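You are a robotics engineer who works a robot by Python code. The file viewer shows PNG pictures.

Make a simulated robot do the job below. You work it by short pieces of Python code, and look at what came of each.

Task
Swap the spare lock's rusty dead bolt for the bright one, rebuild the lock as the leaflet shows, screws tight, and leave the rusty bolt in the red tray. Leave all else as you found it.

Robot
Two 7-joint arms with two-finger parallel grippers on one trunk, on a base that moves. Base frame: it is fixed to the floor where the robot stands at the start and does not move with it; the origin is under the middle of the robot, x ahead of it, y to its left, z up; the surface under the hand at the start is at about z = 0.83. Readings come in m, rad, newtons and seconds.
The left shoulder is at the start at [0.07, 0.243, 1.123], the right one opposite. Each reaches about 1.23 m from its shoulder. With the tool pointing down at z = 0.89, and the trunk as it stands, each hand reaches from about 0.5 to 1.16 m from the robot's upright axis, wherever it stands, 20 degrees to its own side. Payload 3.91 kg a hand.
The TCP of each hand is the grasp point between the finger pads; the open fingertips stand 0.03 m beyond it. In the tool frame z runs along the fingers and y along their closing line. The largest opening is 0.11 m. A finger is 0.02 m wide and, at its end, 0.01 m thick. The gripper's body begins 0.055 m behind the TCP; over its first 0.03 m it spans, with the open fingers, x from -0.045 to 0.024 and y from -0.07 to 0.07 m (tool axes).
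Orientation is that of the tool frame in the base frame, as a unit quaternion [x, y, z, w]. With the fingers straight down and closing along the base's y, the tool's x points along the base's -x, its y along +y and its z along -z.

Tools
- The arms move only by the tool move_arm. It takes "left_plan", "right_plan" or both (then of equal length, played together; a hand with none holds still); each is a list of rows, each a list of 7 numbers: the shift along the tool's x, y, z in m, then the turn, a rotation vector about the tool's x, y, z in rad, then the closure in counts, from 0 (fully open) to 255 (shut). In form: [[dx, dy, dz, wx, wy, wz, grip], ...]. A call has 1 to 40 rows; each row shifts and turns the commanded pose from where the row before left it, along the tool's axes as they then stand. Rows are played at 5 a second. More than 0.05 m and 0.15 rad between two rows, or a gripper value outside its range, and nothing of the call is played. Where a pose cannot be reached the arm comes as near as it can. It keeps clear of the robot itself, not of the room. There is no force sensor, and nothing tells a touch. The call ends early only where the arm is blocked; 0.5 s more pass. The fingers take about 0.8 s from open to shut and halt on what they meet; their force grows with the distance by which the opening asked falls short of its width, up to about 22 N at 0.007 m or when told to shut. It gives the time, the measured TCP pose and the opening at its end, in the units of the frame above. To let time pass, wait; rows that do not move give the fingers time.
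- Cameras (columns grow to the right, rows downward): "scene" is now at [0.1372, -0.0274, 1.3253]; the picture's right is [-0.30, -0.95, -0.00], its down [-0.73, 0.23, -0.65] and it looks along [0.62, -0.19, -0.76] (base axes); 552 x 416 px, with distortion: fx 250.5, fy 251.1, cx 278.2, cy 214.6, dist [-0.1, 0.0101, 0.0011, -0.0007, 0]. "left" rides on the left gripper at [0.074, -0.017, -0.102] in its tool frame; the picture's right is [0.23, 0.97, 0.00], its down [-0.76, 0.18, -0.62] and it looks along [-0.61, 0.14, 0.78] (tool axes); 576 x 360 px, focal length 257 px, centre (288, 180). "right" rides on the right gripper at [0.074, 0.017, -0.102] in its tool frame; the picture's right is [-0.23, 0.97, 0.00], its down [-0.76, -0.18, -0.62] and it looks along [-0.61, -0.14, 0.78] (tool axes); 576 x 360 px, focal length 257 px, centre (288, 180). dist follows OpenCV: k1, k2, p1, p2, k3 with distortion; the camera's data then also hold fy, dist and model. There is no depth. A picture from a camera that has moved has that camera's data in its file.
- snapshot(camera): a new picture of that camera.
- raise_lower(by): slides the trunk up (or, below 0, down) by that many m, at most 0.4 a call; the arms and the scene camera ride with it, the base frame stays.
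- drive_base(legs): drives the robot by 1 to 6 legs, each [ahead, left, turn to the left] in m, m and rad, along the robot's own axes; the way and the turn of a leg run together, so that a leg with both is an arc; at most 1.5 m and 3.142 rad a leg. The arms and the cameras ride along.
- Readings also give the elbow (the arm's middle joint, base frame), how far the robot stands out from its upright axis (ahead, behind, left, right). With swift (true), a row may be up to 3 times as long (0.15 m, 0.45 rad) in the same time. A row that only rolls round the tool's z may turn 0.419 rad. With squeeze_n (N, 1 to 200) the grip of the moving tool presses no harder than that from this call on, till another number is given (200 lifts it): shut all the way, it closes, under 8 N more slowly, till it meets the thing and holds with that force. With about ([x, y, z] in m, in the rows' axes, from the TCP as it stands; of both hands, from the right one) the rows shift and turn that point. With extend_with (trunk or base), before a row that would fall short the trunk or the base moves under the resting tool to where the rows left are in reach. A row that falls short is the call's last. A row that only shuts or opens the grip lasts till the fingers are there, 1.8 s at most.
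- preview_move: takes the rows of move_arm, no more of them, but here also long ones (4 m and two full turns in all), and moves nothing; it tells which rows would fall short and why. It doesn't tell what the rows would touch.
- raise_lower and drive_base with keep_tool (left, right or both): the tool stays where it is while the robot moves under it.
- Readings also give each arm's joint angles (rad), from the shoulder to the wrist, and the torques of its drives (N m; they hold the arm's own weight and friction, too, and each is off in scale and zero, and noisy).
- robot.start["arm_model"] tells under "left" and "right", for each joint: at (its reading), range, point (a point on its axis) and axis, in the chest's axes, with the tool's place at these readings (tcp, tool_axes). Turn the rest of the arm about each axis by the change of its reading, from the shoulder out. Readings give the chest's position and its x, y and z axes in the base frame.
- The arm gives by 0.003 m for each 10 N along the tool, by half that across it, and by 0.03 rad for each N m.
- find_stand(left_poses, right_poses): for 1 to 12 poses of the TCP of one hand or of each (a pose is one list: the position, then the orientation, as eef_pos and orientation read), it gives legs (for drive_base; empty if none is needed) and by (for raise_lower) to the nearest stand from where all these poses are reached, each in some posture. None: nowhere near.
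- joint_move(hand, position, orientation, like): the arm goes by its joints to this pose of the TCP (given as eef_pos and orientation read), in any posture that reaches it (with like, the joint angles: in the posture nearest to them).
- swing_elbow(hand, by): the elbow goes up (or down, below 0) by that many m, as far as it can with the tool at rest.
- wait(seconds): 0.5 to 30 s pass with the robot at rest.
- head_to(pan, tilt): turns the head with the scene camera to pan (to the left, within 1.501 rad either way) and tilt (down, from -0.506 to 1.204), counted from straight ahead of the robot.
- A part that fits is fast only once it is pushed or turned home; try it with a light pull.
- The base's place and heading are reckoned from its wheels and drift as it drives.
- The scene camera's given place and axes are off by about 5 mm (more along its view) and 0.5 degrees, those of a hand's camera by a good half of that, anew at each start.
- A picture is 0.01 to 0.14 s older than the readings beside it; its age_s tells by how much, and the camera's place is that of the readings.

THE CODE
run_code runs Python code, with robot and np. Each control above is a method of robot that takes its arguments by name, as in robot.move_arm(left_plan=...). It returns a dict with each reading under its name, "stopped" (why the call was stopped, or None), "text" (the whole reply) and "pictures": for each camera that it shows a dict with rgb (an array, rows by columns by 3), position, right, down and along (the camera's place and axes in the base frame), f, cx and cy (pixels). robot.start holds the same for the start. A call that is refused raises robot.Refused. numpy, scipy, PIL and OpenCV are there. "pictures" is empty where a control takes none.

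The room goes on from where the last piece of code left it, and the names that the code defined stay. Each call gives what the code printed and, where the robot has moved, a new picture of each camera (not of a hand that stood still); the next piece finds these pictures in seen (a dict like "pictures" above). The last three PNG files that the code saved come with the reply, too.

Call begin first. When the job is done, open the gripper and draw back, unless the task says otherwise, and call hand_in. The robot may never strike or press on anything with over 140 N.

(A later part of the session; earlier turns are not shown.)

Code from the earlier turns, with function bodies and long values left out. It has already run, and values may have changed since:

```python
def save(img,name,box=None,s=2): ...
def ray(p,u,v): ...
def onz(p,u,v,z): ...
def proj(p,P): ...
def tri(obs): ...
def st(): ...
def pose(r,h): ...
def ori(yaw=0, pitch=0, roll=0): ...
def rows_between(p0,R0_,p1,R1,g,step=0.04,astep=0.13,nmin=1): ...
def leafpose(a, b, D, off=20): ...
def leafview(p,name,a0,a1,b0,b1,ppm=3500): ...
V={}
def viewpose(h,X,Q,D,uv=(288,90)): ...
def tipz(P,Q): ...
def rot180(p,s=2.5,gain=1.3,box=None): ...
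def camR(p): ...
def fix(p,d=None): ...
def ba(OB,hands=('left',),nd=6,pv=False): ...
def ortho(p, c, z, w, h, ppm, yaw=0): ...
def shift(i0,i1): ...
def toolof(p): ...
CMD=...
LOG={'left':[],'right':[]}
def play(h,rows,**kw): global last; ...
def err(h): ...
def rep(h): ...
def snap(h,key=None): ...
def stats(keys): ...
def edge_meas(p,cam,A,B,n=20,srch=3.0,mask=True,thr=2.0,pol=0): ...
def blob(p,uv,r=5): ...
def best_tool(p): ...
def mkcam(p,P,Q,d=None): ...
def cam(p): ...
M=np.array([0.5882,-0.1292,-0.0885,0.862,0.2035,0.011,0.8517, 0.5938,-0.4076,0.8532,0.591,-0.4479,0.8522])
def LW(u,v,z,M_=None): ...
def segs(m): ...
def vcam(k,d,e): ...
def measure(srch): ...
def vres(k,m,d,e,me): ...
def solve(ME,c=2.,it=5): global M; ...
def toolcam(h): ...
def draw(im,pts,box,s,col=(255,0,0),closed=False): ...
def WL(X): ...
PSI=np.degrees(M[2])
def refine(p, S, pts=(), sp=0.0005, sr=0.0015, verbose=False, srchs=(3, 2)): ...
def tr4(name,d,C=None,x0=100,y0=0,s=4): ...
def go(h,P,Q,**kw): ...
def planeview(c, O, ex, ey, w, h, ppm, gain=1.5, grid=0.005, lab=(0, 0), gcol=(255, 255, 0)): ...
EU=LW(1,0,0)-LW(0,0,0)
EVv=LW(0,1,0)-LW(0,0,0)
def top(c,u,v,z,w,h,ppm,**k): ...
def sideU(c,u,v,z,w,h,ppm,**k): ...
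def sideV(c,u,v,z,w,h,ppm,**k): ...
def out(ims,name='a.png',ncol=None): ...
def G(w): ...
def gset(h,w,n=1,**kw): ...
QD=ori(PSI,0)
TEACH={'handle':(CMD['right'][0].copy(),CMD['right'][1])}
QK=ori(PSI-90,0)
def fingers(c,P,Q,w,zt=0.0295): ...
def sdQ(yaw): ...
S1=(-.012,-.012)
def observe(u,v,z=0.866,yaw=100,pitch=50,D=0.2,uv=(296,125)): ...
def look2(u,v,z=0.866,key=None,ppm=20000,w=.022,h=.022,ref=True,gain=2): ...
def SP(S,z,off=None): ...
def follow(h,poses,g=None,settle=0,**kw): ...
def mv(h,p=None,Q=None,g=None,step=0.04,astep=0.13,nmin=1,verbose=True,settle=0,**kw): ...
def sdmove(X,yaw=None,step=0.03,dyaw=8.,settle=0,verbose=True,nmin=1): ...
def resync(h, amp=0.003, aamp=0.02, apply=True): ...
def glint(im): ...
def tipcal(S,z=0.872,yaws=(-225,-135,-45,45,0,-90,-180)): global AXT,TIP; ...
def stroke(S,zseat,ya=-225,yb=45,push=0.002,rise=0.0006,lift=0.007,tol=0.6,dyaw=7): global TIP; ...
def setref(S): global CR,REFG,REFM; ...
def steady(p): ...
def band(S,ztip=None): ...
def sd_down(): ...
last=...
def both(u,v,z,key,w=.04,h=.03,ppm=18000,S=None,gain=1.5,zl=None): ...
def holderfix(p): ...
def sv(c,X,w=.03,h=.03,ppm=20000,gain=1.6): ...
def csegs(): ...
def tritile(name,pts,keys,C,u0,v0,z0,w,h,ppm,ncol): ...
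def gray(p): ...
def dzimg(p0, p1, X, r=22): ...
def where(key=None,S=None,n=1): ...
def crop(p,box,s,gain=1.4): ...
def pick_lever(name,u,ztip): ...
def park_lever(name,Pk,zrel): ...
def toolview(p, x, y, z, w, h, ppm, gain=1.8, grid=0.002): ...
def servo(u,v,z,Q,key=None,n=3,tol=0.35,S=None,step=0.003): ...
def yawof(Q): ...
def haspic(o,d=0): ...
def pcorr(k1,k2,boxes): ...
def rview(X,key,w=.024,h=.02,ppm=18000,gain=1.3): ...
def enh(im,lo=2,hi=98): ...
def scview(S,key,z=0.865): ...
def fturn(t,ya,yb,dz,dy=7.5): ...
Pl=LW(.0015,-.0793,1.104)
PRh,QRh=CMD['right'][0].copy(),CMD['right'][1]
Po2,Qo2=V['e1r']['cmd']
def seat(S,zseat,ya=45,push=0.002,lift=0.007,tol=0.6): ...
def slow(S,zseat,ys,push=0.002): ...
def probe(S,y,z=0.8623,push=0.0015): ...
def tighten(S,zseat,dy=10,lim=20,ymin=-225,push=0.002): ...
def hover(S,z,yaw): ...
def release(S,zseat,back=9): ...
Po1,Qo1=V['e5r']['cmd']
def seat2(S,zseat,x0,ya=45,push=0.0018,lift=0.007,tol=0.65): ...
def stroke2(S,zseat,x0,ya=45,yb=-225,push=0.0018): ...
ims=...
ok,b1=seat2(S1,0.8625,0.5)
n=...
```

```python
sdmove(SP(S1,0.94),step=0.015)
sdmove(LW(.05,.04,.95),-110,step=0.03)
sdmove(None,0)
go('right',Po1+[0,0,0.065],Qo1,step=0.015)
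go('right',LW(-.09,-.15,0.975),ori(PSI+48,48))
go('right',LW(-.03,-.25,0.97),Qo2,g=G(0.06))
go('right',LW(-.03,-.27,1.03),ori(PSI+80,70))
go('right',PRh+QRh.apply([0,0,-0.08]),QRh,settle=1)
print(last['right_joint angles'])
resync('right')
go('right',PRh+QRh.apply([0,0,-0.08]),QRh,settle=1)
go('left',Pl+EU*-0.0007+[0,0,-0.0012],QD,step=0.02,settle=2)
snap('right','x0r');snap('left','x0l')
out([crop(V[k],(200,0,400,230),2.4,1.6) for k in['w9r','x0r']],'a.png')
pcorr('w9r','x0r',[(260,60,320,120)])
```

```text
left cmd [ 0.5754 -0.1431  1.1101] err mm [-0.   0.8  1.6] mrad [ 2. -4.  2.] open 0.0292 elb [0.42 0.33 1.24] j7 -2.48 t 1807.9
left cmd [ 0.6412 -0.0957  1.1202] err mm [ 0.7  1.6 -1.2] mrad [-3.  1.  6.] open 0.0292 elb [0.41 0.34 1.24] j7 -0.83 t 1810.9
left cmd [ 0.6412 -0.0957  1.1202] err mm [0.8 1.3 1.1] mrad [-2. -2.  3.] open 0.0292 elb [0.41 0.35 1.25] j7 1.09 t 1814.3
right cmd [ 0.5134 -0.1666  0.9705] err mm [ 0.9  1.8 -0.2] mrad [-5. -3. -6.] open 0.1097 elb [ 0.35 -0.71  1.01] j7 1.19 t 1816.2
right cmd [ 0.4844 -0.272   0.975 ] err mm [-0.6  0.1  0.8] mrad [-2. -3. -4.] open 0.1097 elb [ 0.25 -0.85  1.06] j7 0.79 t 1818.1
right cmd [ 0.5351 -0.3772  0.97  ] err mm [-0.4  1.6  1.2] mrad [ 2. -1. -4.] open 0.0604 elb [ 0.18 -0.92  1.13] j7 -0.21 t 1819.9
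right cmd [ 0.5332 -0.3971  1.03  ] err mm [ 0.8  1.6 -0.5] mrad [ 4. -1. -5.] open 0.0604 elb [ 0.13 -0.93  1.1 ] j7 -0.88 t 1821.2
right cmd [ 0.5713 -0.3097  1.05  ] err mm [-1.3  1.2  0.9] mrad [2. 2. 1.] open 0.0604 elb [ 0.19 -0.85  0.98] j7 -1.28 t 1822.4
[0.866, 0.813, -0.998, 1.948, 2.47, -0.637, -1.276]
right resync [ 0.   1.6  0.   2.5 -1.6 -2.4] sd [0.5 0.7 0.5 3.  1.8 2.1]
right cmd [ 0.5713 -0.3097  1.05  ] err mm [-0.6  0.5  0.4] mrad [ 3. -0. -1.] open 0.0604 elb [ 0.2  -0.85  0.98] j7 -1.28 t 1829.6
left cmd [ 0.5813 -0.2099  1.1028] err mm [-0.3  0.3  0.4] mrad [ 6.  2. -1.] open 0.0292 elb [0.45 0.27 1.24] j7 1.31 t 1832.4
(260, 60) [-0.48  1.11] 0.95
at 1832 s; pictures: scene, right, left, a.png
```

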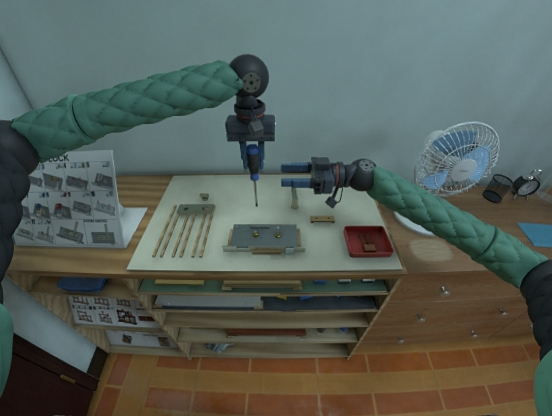

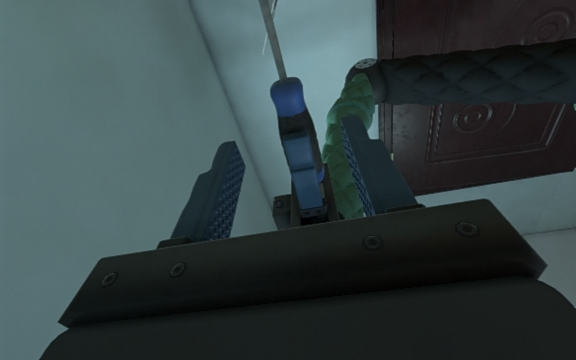

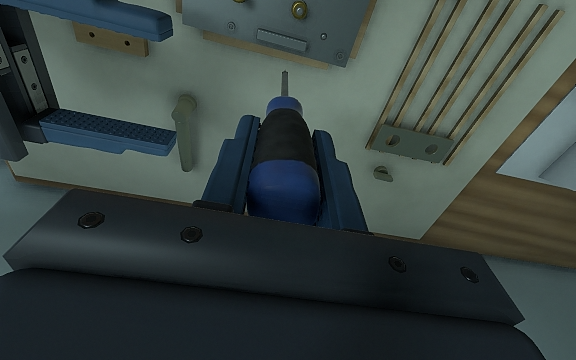

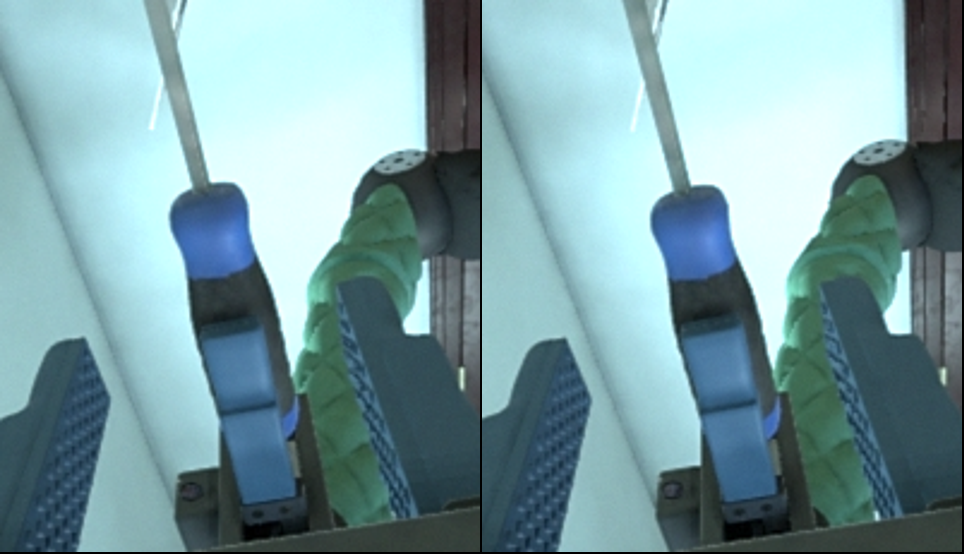

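```python
go('right',PRh+EVv*0.0008+[0,0,0.0005],QRh,step=0.012,settle=2);snap('right','x1r')
gset('right',None,4);snap('right','x2r')
assert 0.024<last['right_opening']<0.030
gset('left',0.06,3);snap('right','x3r')
go('left',CMD['left'][0]+[0,0,0.08],QD,step=0.015)
snap('right','x4r')
out([crop(V[k],(200,0,400,230),1.8,1.6) for k in['w4','x1r','x2r','x4r']],'a.png')
```

```text
right cmd [ 0.5787 -0.2293  1.0505] err mm [-0.  -0.5  1.5] mrad [ 1.  0. -3.] open 0.0604 elb [ 0.25 -0.81  0.98] j7 -1.21 t 1834.5
right opening 0.0264 None
left opening 0.0601 None
left cmd [ 0.5813 -0.2099  1.1828] err mm [1.  0.5 0.6] mrad [-2.  0. -1.] open 0.0601 elb [0.45 0.27 1.28] j7 1.31 t 1838.7
at 1839 s; pictures: scene, right, left, a.png
```

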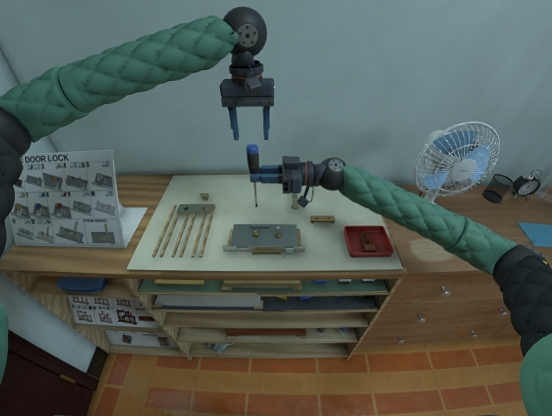

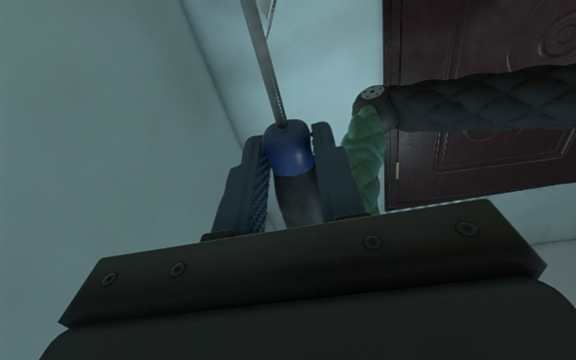

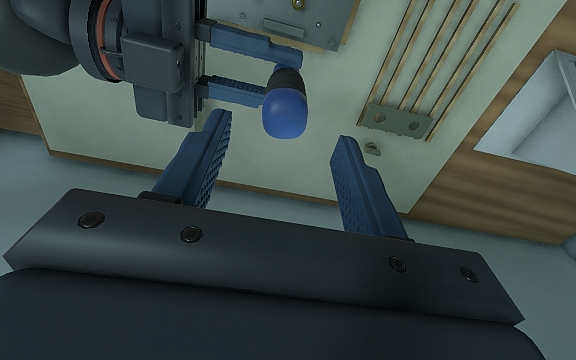

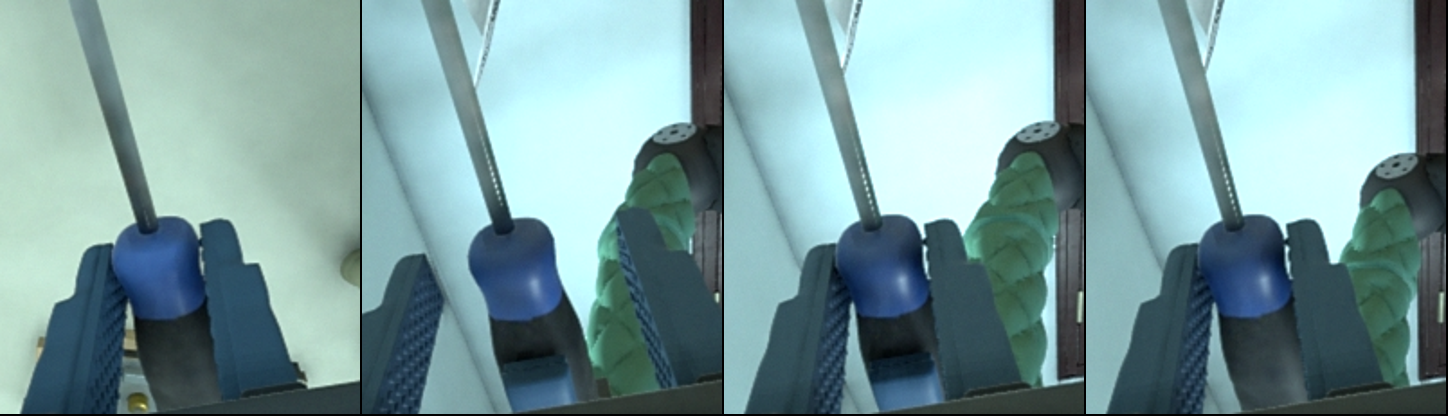

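```python
go('left',LW(-.04,.05,1.18),QD)
go('left',LW(-.04,.14,1.12),QD)
V['sd10_old']=V['sd10']
sd_down()
print(last['right_joint angles'])
out([crop(V[k],(170,0,420,220),2,1.6) for k in['sd3','sd9','sd10']],'a.png')
```

```text
left cmd [ 0.5525 -0.0774  1.18  ] err mm [ 0.9 -0.3  0.7] mrad [ 0. -0.  1.] open 0.0601 elb [0.37 0.38 1.27] j7 1.21 t 1840.6
left cmd [0.5608 0.0122 1.12  ] err mm [-1.  -0.2 -0.6] mrad [0. 2. 1.] open 0.0601 elb [0.31 0.45 1.24] j7 1.06 t 1841.7
right cmd [ 0.6085 -0.2333  1.06  ] err mm [ 0.6 -0.8  0. ] mrad [-4. -0. -1.] open 0.0264 elb [ 0.34 -0.78  1.14] j7 -1.01 t 1844.1
right cmd [ 0.6583 -0.2378  1.06  ] err mm [ 0.   1.1 -0.2] mrad [-5.  4.  1.] open 0.0264 elb [ 0.41 -0.68  1.23] j7 -1.58 t 1846.2
right cmd [ 0.7535 -0.1923  0.9717] err mm [-1.9 -0.7 -1. ] mrad [-6.  5.  2.] open 0.0264 elb [ 0.44 -0.58  1.21] j7 -2.52 t 1848.4
right cmd [ 0.7535 -0.1924  0.8797] err mm [-0.9  0.3  0.5] mrad [-3.  2.  2.] open 0.0264 elb [ 0.45 -0.57  1.16] j7 -2.54 t 1850.6
right cmd [ 0.7535 -0.1924  0.872 ] err mm [ 0.8 -1.1 -0.1] mrad [-3.  2.  2.] open 0.0264 elb [ 0.44 -0.57  1.16] j7 -2.54 t 1851.9
right opening 0.036 None
right opening 0.0498 None
right cmd [ 0.7563 -0.1912  0.9116] err mm [-0.  -1.6  0.1] mrad [-4.  4.  2.] open 0.0498 elb [ 0.45 -0.57  1.18] j7 -2.54 t 1854.8
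right cmd [ 0.7614 -0.1894  0.9814] err mm [ 0.2 -0.8  0.3] mrad [-4.  4.  2.] open 0.0498 elb [ 0.45 -0.57  1.22] j7 -2.54 t 1855.6
[1.559, 0.202, -1.635, 1.257, 1.618, -1.564, -2.536]
at 1856 s; pictures: scene, right, left, a.png
```

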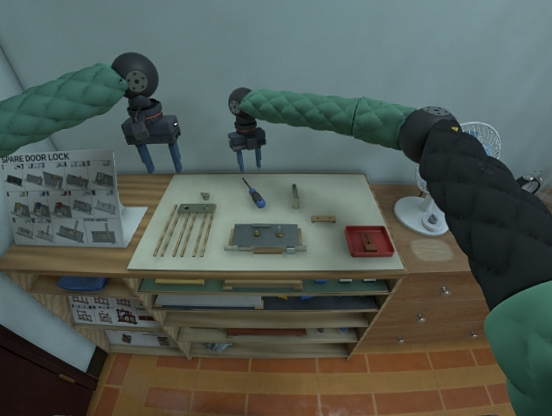

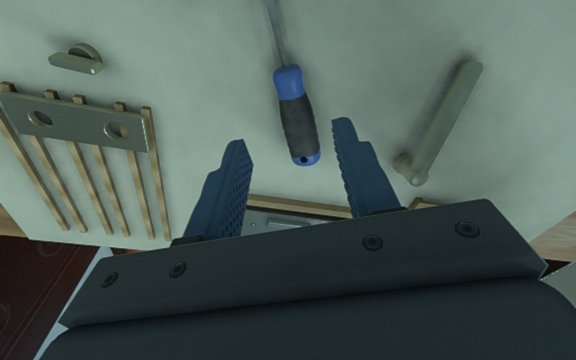

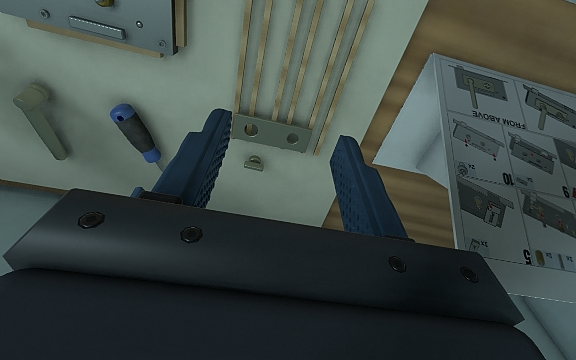

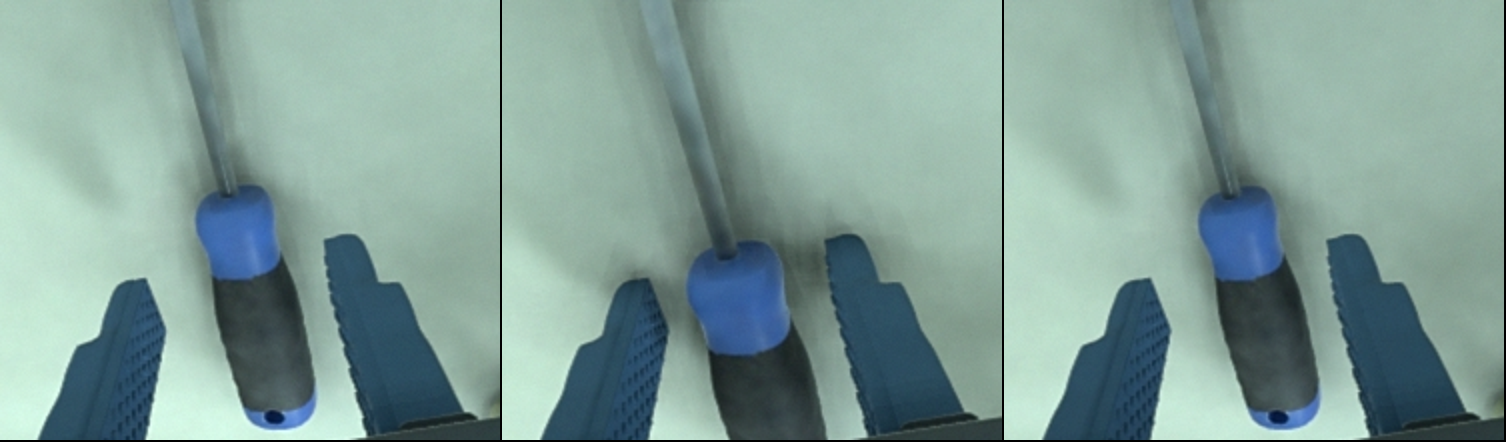

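```python
go('right',LW(.1,-.13,1.0),ori(160,0))
go('right',LW(-.02,-.24,1.0),ori(PSI+100,20),g=0)
Pp,Qp=V['p2r']['cmd']
go('right',Pp+[0,0,0.04],Qp)
go('right',Pp,Qp,step=0.012,settle=1)
print(last['right_joint angles'])
go('left',LW(.05,.127,1.0),ori(PSI-45,0),g=G(0.054))
go('left',LW(.088,.127,0.95),QK)
resync('left')
go('left',LW(.088,.127,0.895),QK,step=0.015,settle=1)
go('left',LW(.088,.127,0.883),QK,step=0.003,settle=2);snap('left','pa0')
for k in['plate','plate_park']:print(k,(WL(TEACH[k][0])*1000).round(1))
out([crop(V[k],(170,0,420,220),2,1.8) for k in['p6','p8','pa0']],'a.png')
```

```text
right cmd [ 0.6754 -0.2695  1.    ] err mm [-0.5 -0.3  0.7] mrad [-2.  0. -2.] open 0.0498 elb [ 0.4  -0.7   1.23] j7 -1.69 t 1857.2
right cmd [ 0.5459 -0.3681  1.    ] err mm [-0.3 -0.7  1.7] mrad [-3. -2.  1.] open 0.1101 elb [ 0.28 -0.86  1.2 ] j7 -0.59 t 1859.5
right cmd [ 0.5055 -0.3677  0.979 ] err mm [ 1.1 -1.3  1.9] mrad [2. 3. 2.] open 0.1101 elb [ 0.19 -0.92  1.14] j7 -0.35 t 1861.6
right cmd [ 0.5055 -0.3677  0.939 ] err mm [-0.3 -0.3 -0.1] mrad [0. 2. 1.] open 0.1101 elb [ 0.19 -0.91  1.13] j7 -0.37 t 1863.0
[1.262, 0.998, -1.517, 2.147, 1.571, -0.733, -0.368]
left cmd [ 0.6492 -0.009   1.    ] err mm [ 0.7  0.9 -0.1] mrad [3. 1. 4.] open 0.0540 elb [0.36 0.4  1.2 ] j7 0.17 t 1865.4
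left cmd [ 0.687  -0.0125  0.95  ] err mm [0.4 0.6 0.6] mrad [ 0. -3.  5.] open 0.0540 elb [0.38 0.38 1.18] j7 -0.67 t 1867.4
left resync [ 0.   1.2  0.5  0.7 -1.4  1.2] sd [0.4 0.5 0.8 2.4 2.2 2.8]
left cmd [ 0.687  -0.0125  0.895 ] err mm [-1.9 -0.7 -0.7] mrad [6. 0. 0.] open 0.0540 elb [0.37 0.38 1.16] j7 -0.67 t 1874.8
left cmd [ 0.687  -0.0125  0.883 ] err mm [-0.5  0.   0.4] mrad [6. 0. 0.] open 0.0540 elb [0.37 0.38 1.15] j7 -0.67 t 1876.2
plate [ -46.  -127.8  891.2]
plate_park [ 88.  127.  876.5]
at 1876 s; pictures: scene, right, left, a.png
```

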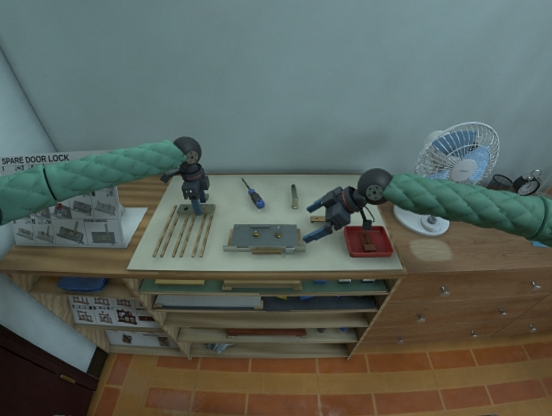

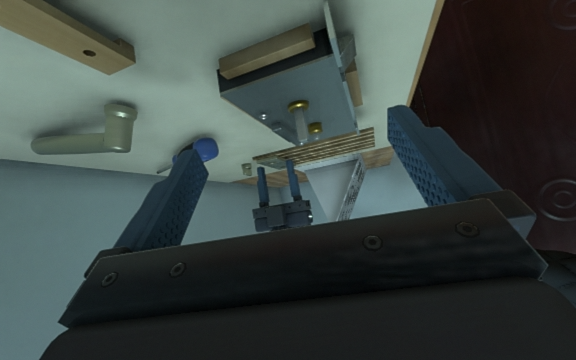

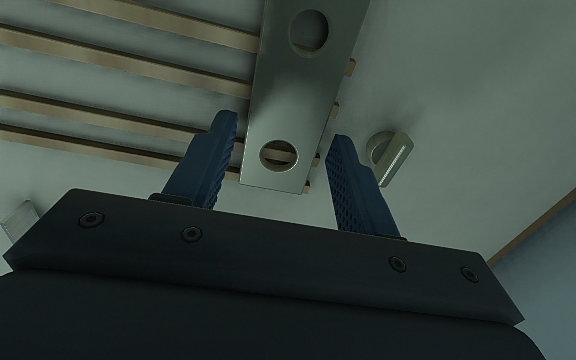

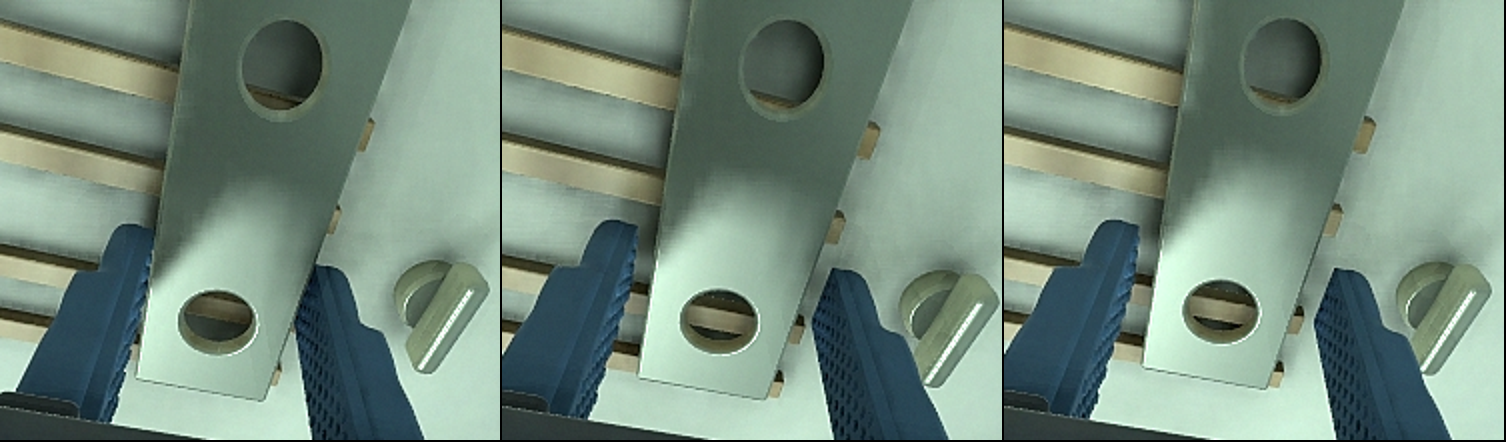

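```python
go('left',LW(.088,.127,0.8775),QK,step=0.002,settle=2);snap('left','pa1')
pcorr('p8','pa1',[(280,5,340,65),(250,130,310,190)])
gset('left',None,3);snap('left','pa2')
mv('left',CMD['left'][0]+[0,0,0.006],step=0.001,settle=1);snap('left','pa3')
mv('left',CMD['left'][0]+[0,0,0.02],step=0.004,settle=1);snap('left','pa4')
pcorr('p6','pa4',[(280,5,340,65),(250,130,310,190)])
out([crop(V[k],(200,0,400,220),1.8,1.8) for k in['p6','pa2','pa3','pa4']],'a.png')
```

```text
left cmd [ 0.687  -0.0125  0.8775] err mm [-0.6 -1.7  0.7] mrad [6. 0. 0.] open 0.0540 elb [0.38 0.38 1.14] j7 -0.67 t 1877.3
(280, 5) [-0.78 -0.12] 0.97
(250, 130) [-0.33 -0.06] 0.97
left opening 0.0439 None
left cmd [ 0.687  -0.0125  0.8835] err mm [ 0.  -1.3 -0.7] mrad [5. 2. 0.] open 0.0439 elb [0.37 0.38 1.15] j7 -0.68 t 1880.4
left cmd [ 0.687  -0.0125  0.9035] err mm [ 0.5 -0.2 -0.2] mrad [5. 2. 0.] open 0.0439 elb [0.37 0.38 1.16] j7 -0.67 t 1882.0
(280, 5) [-0.53 -0.8 ] 0.81
(250, 130) [ 0.43 -1.13] 0.68
at 1882 s; pictures: scene, left, a.png
```

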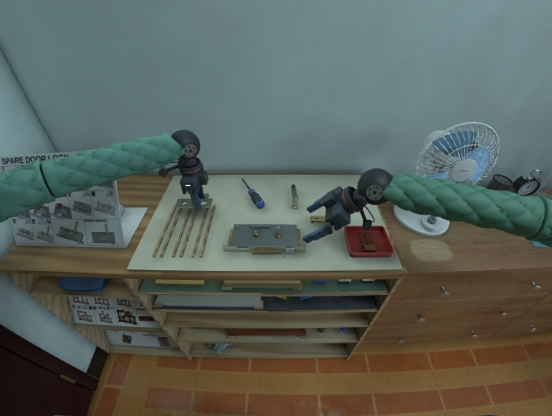

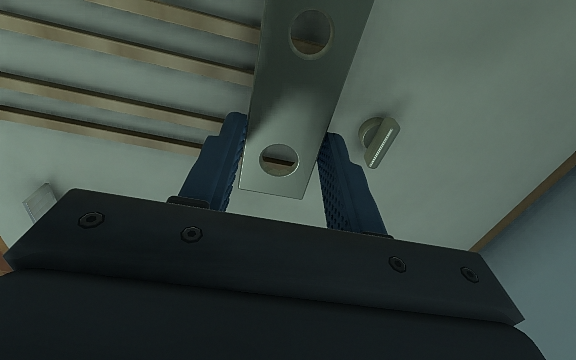

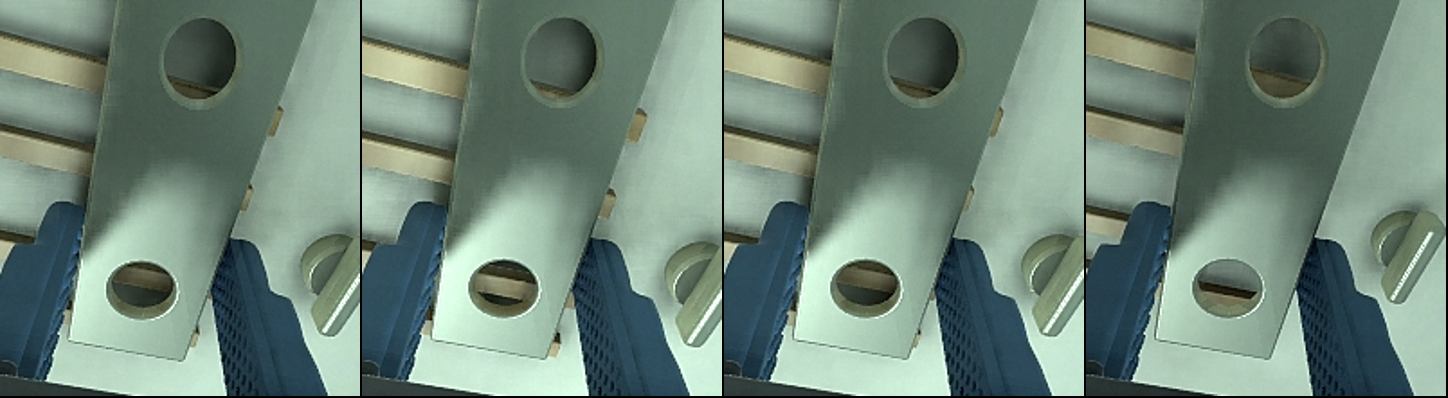

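```python
go('left',LW(.088,.127,0.95),QK,step=0.012)
go('left',LW(-.046,-.128,0.95),QK,step=0.025)
for k in['p2','p3','p4','p5']:print(k,(WL(refine(V[k],segs(M))['tool'][0])*1000).round(1),(WL(V[k]['cmd'][0])*1000).round(1),V[k]['open'])
go('left',LW(-.046,-.128,0.934),QK,step=0.005,settle=2);c,w=where('pa5',segs(M));snap('right','pa5r')
out([crop(V['pa5'],(200,0,400,220),2.4,1.8),crop(V['pa5r'],(220,60,380,200),3.6,1.6)],'a.png')
```

```text
left cmd [ 0.6871 -0.0125  0.95  ] err mm [ 0.3 -1.8 -0.1] mrad [5. 2. 1.] open 0.0439 elb [0.37 0.38 1.18] j7 -0.67 t 1883.2
left cmd [ 0.5303 -0.2541  0.95  ] err mm [ 0.5  1.  -0.3] mrad [-4.  2.  3.] open 0.0439 elb [0.46 0.25 1.16] j7 -0.14 t 1886.2
p2 [ -46.  -126.9  904.6] [ -46.  -127.5  905. ] 0.0535
p3 [ -46.4 -129.   892.7] [ -46.  -127.8  891.2] 0.0535
p4 [ -46.6 -129.3  892.4] [ -46.  -127.8  891.2] 0.0439
p5 [ -46.2 -127.8  899.3] [ -46.  -127.8  899.2] 0.0439
left cmd [ 0.5302 -0.2541  0.934 ] err mm [-0.   0.  -0.9] mrad [-1.  2.  3.] open 0.0439 elb [0.46 0.24 1.15] j7 -0.14 t 1888.2
tool [ -45.4 -127.8  933.5] cmd [ -46. -128.  934.] read [ -46.1 -127.9  933.1]
at 1888 s; pictures: scene, left, a.png
```

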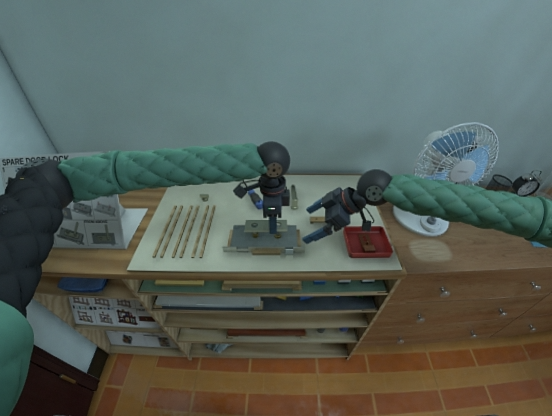

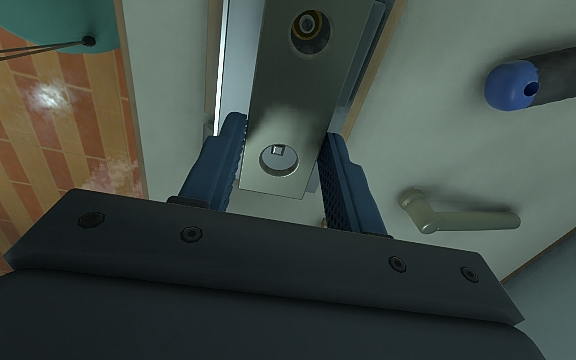

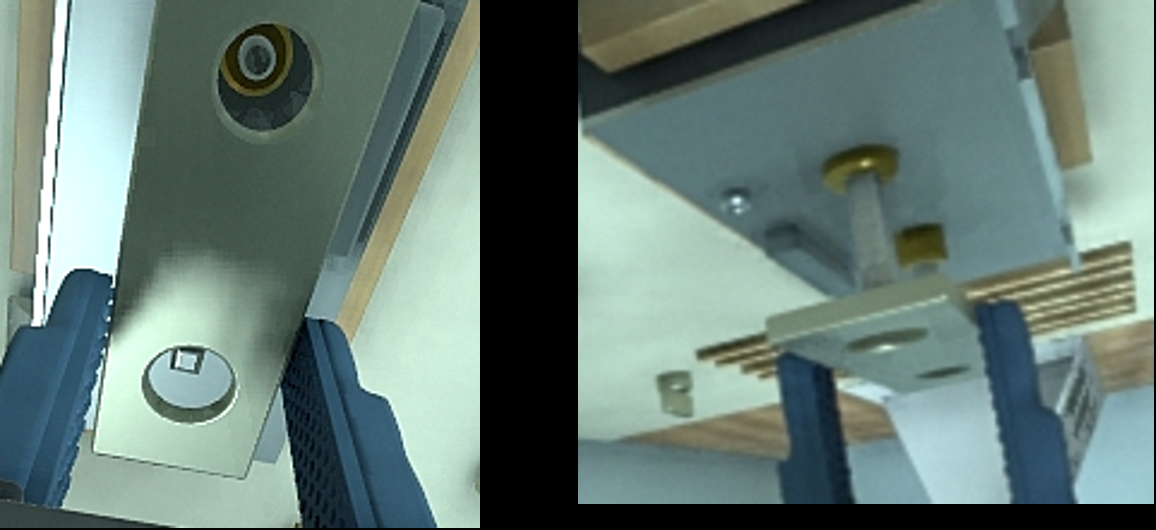

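```python
go('left',LW(-.0463,-.1282,0.905),QK,step=0.003,settle=2);c,w=where('pa6',segs(M));snap('right','pa6r')
out([toolview(V[k],0.055,0,0.0245,.036,.036,11000,gain=1.8) for k in['p4','p5','pa6']]+[toolview(V[k],-0.013,0,0.0245,.036,.036,11000,gain=1.5) for k in['p4','p5','pa6']],'a.png',3)
```

```text
left cmd [ 0.5299 -0.2543  0.905 ] err mm [ 0.5 -1.  -0.5] mrad [-1.  2.  3.] open 0.0439 elb [0.46 0.25 1.14] j7 -0.15 t 1890.7
tool [ -45.8 -128.   904.3] cmd [ -46.3 -128.2  905. ] read [ -45.8 -129.1  904.5]
at 1891 s; pictures: scene, left, a.png
```

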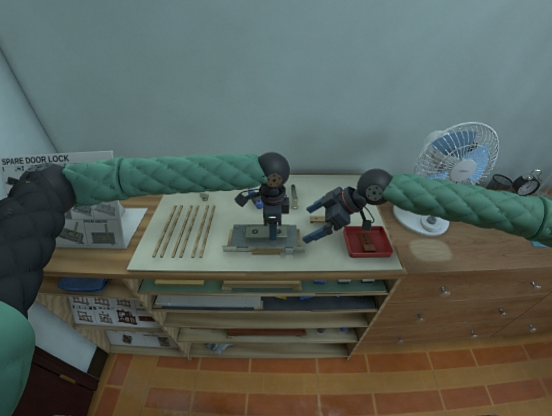

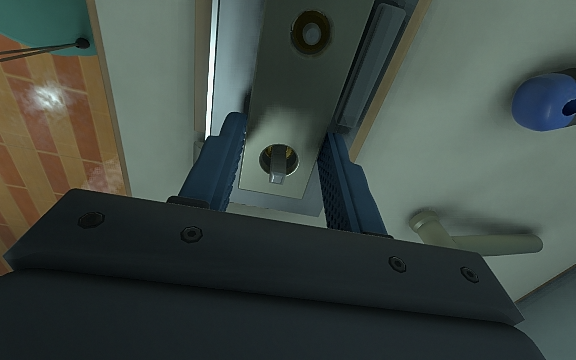

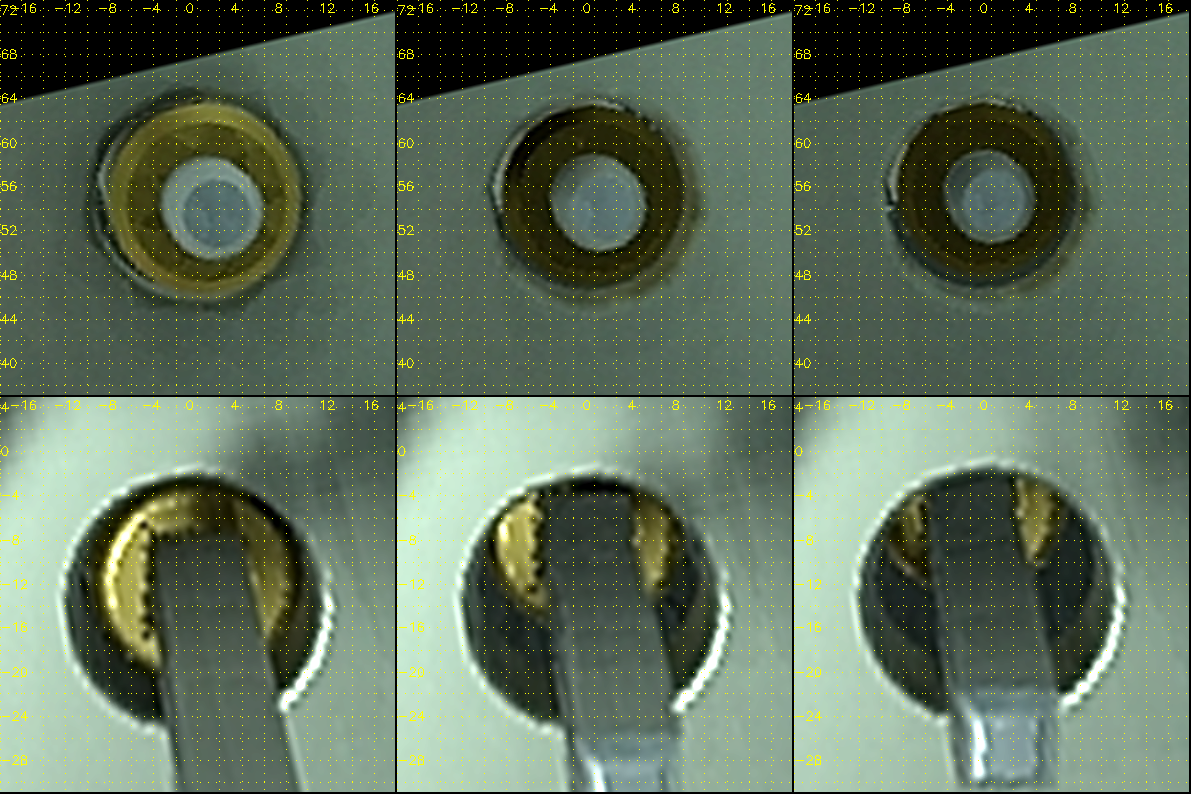

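```python
go('left',LW(-.0464,-.1282,0.898),QK,step=0.0012,settle=2);c,w=where('pa7',segs(M))
if w[2]<899.3:
    go('left',LW(-.0464,-.1282,0.8918),QK,step=0.001,settle=2)
c,w=where('pa8',segs(M));snap('right','pa8r')
out([toolview(V[k],0.055,0,0.0245,.036,.036,11000,gain=1.8) for k in['p4','pa7','pa8']],'a.png',3)
out([crop(V[k],(220,50,380,170),3.6,1.6) for k in['p3r','pa8r']],'b.png')
```

```text
left cmd [ 0.5298 -0.2543  0.898 ] err mm [ 0.3 -1.2  0.1] mrad [-1.  2.  3.] open 0.0439 elb [0.45 0.24 1.13] j7 -0.15 t 1892.4
tool [ -45.5 -127.8  897.8] cmd [ -46.4 -128.2  898. ] read [ -46.  -129.3  898.1]
left cmd [ 0.5298 -0.2543  0.8918] err mm [ 0.4 -0.6  4.4] mrad [-4.  5.  3.] open 0.0439 elb [0.46 0.24 1.13] j7 -0.15 t 1894.3
tool [ -44.5 -127.6  893.8] cmd [ -46.4 -128.2  891.8] read [ -46.  -128.7  896.2]
at 1894 s; pictures: scene, left, a.png, b.png
```

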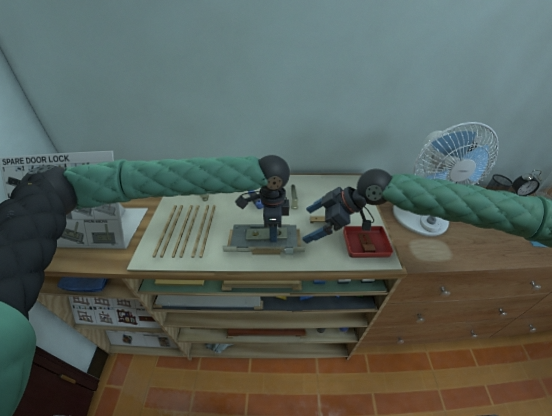

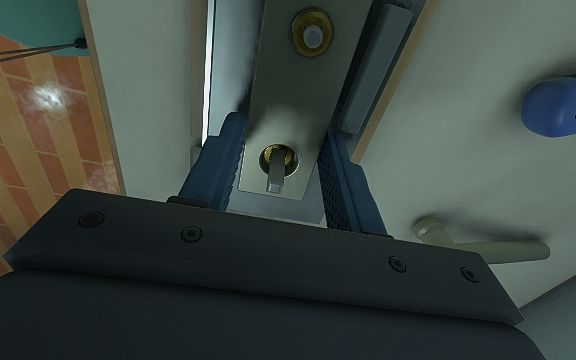

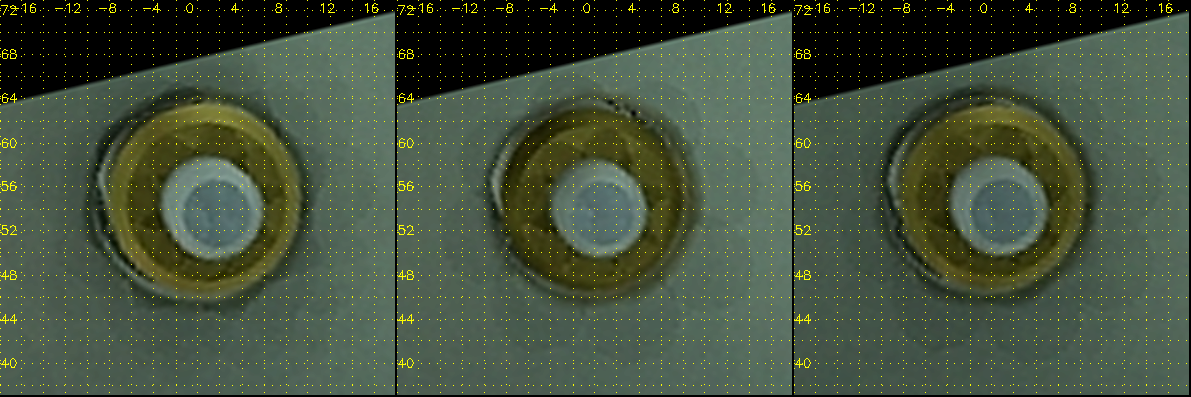

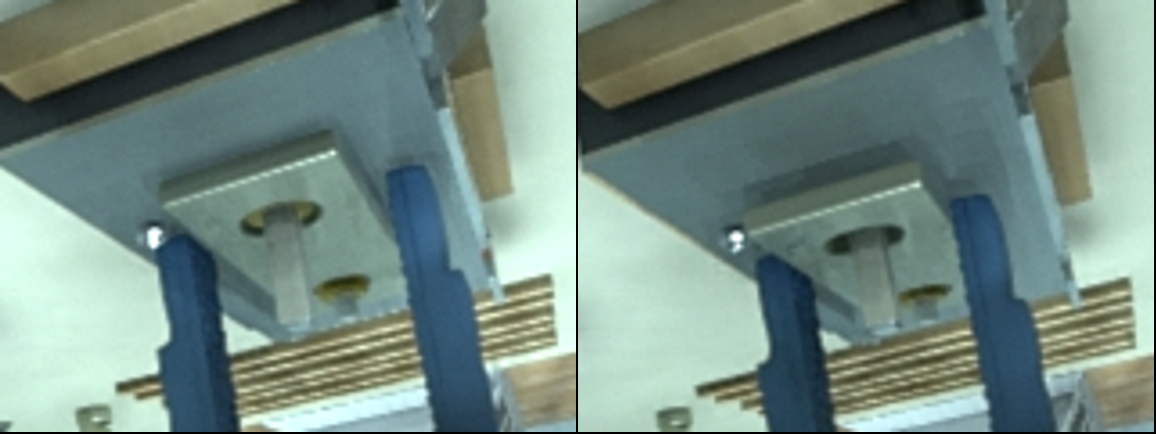

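```python
mv('left',LW(-.0464,-.1282,0.8972),QK,step=0.0015,settle=2);c,w=where('pa9',segs(M));snap('right','pa9r')
out([toolview(V[k],-0.012,0,0.0305,.034,.034,10000,gain=1.9) for k in['p4','p5','pa4','pa7','pa8','pa9']],'a.png',3)
out([crop(V[k],(220,50,380,170),3,1.6) for k in['p5r','pa8r','pa9r']],'b.png')
```

```text
left cmd [ 0.5298 -0.2543  0.8972] err mm [ 0.7 -0.5 -0.8] mrad [-4.  2.  3.] open 0.0439 elb [0.46 0.24 1.13] j7 -0.15 t 1895.6
tool [ -45.4 -128.   896.8] cmd [ -46.4 -128.2  897.2] read [ -45.7 -128.6  896.4]
at 1896 s; pictures: scene, a.png, b.png
```

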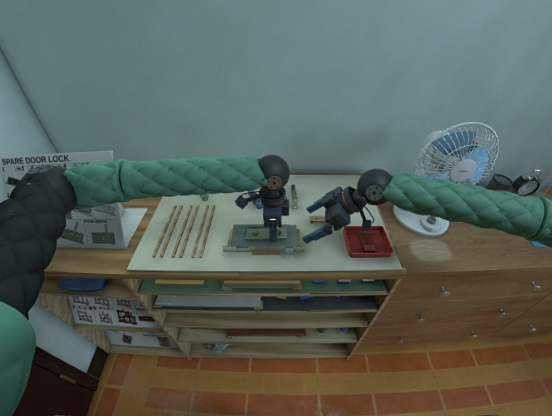

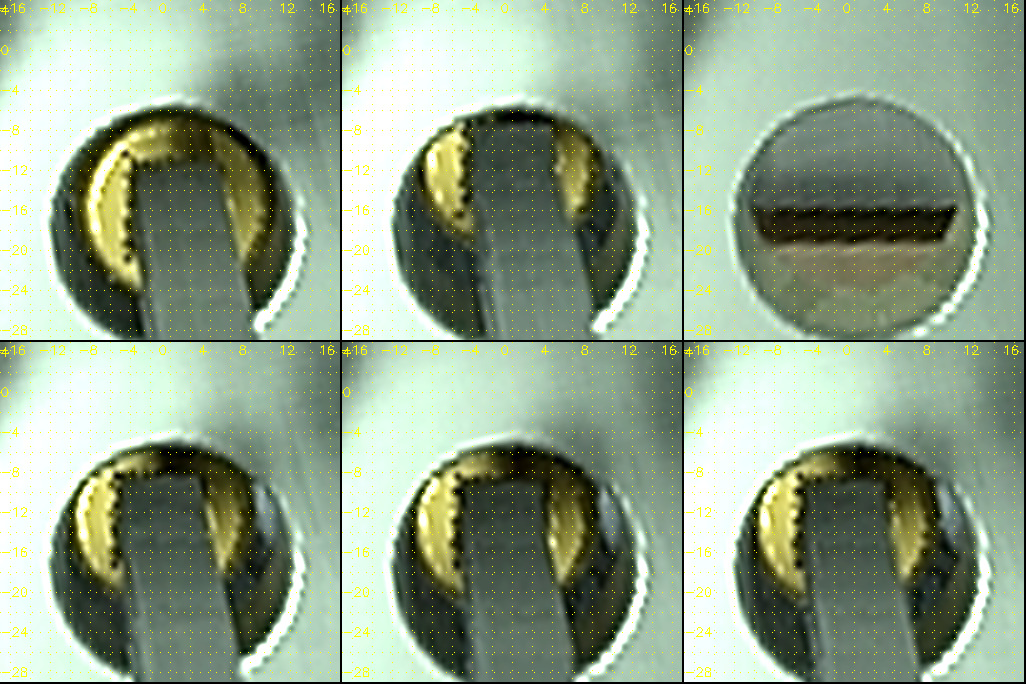

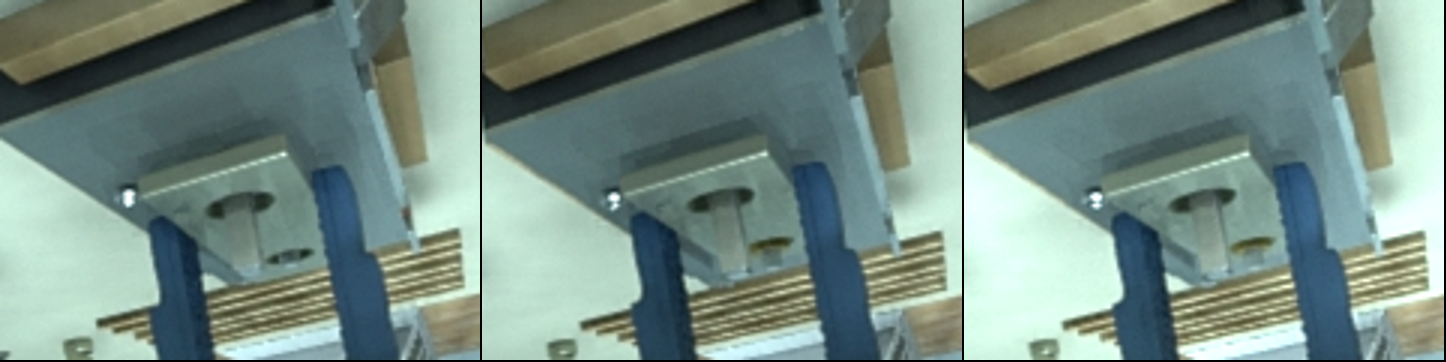

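```python
mv('left',LW(-.0475,-.1285,0.8972),QK,step=0.001,settle=2);snap('left','pa10')
mv('left',LW(-.0475,-.1285,0.8938),QK,step=0.0008,settle=2);c,w=where('pa11',segs(M));snap('right','pa11r')
out([toolview(V[k],-0.012,0,0.0305,.034,.034,10000,gain=1.9) for k in['p4','pa10','pa11']],'a.png',3)
out([crop(V[k],(220,50,380,170),3,1.6) for k in['p3r','pa11r']],'b.png')
```

```text
left cmd [ 0.5287 -0.2545  0.8972] err mm [ 0.2 -0.5 -0.7] mrad [ 2.  2. -3.] open 0.0439 elb [0.46 0.24 1.13] j7 -0.15 t 1896.5
left cmd [ 0.5287 -0.2545  0.8938] err mm [0.1 0.1 0.7] mrad [10. -2. -3.] open 0.0439 elb [0.46 0.24 1.13] j7 -0.15 t 1898.0
tool [ -46.8 -128.2  894. ] cmd [ -47.5 -128.5  893.8] read [ -47.4 -128.3  894.5]
at 1898 s; pictures: scene, a.png, b.png
```

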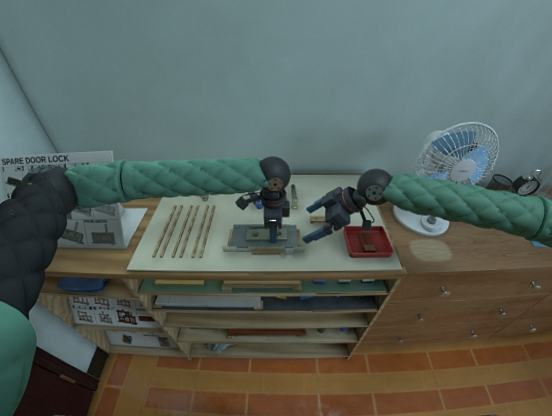

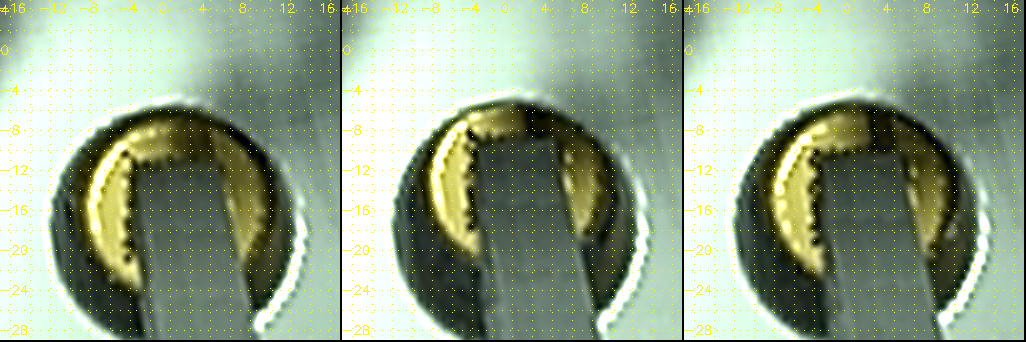

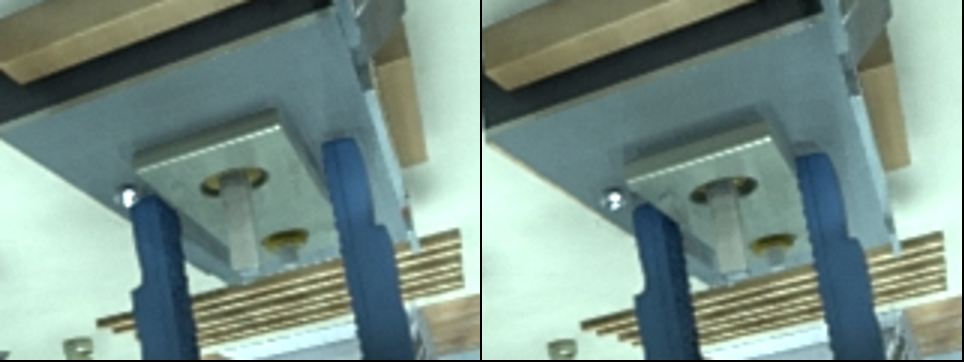

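```python
mv('left',LW(-.0472,-.1283,0.8915),QK,step=0.0008,settle=2);c,w=where('pa12',segs(M));snap('right','pa12r')
gset('left',0.053,2);snap('left','pa13');snap('right','pa13r')
mv('left',LW(-.0465,-.128,0.905),QK,step=0.003,settle=1);snap('left','pa14');snap('right','pa14r')
out([crop(V[k],(220,50,380,170),3,1.6) for k in['p3r','pa12r','pa13r']],'b.png')
out([crop(V[k],(200,0,400,220),2.4,1.8) for k in['p2','pa14']],'a.png')
```

```text
left cmd [ 0.529  -0.2543  0.8915] err mm [-0.1 -0.4  0.4] mrad [ 4. -1. -1.] open 0.0439 elb [0.46 0.24 1.13] j7 -0.15 t 1899.1
tool [ -47.  -128.9  892.9] cmd [ -47.2 -128.3  891.5] read [ -47.3 -128.6  891.9]
left opening 0.0525 None
left cmd [ 0.5297 -0.2541  0.905 ] err mm [-0.2 -1.1 -0.1] mrad [-3.  0. -1.] open 0.0525 elb [0.46 0.24 1.14] j7 -0.15 t 1901.7
at 1902 s; pictures: scene, left, b.png, a.png
```

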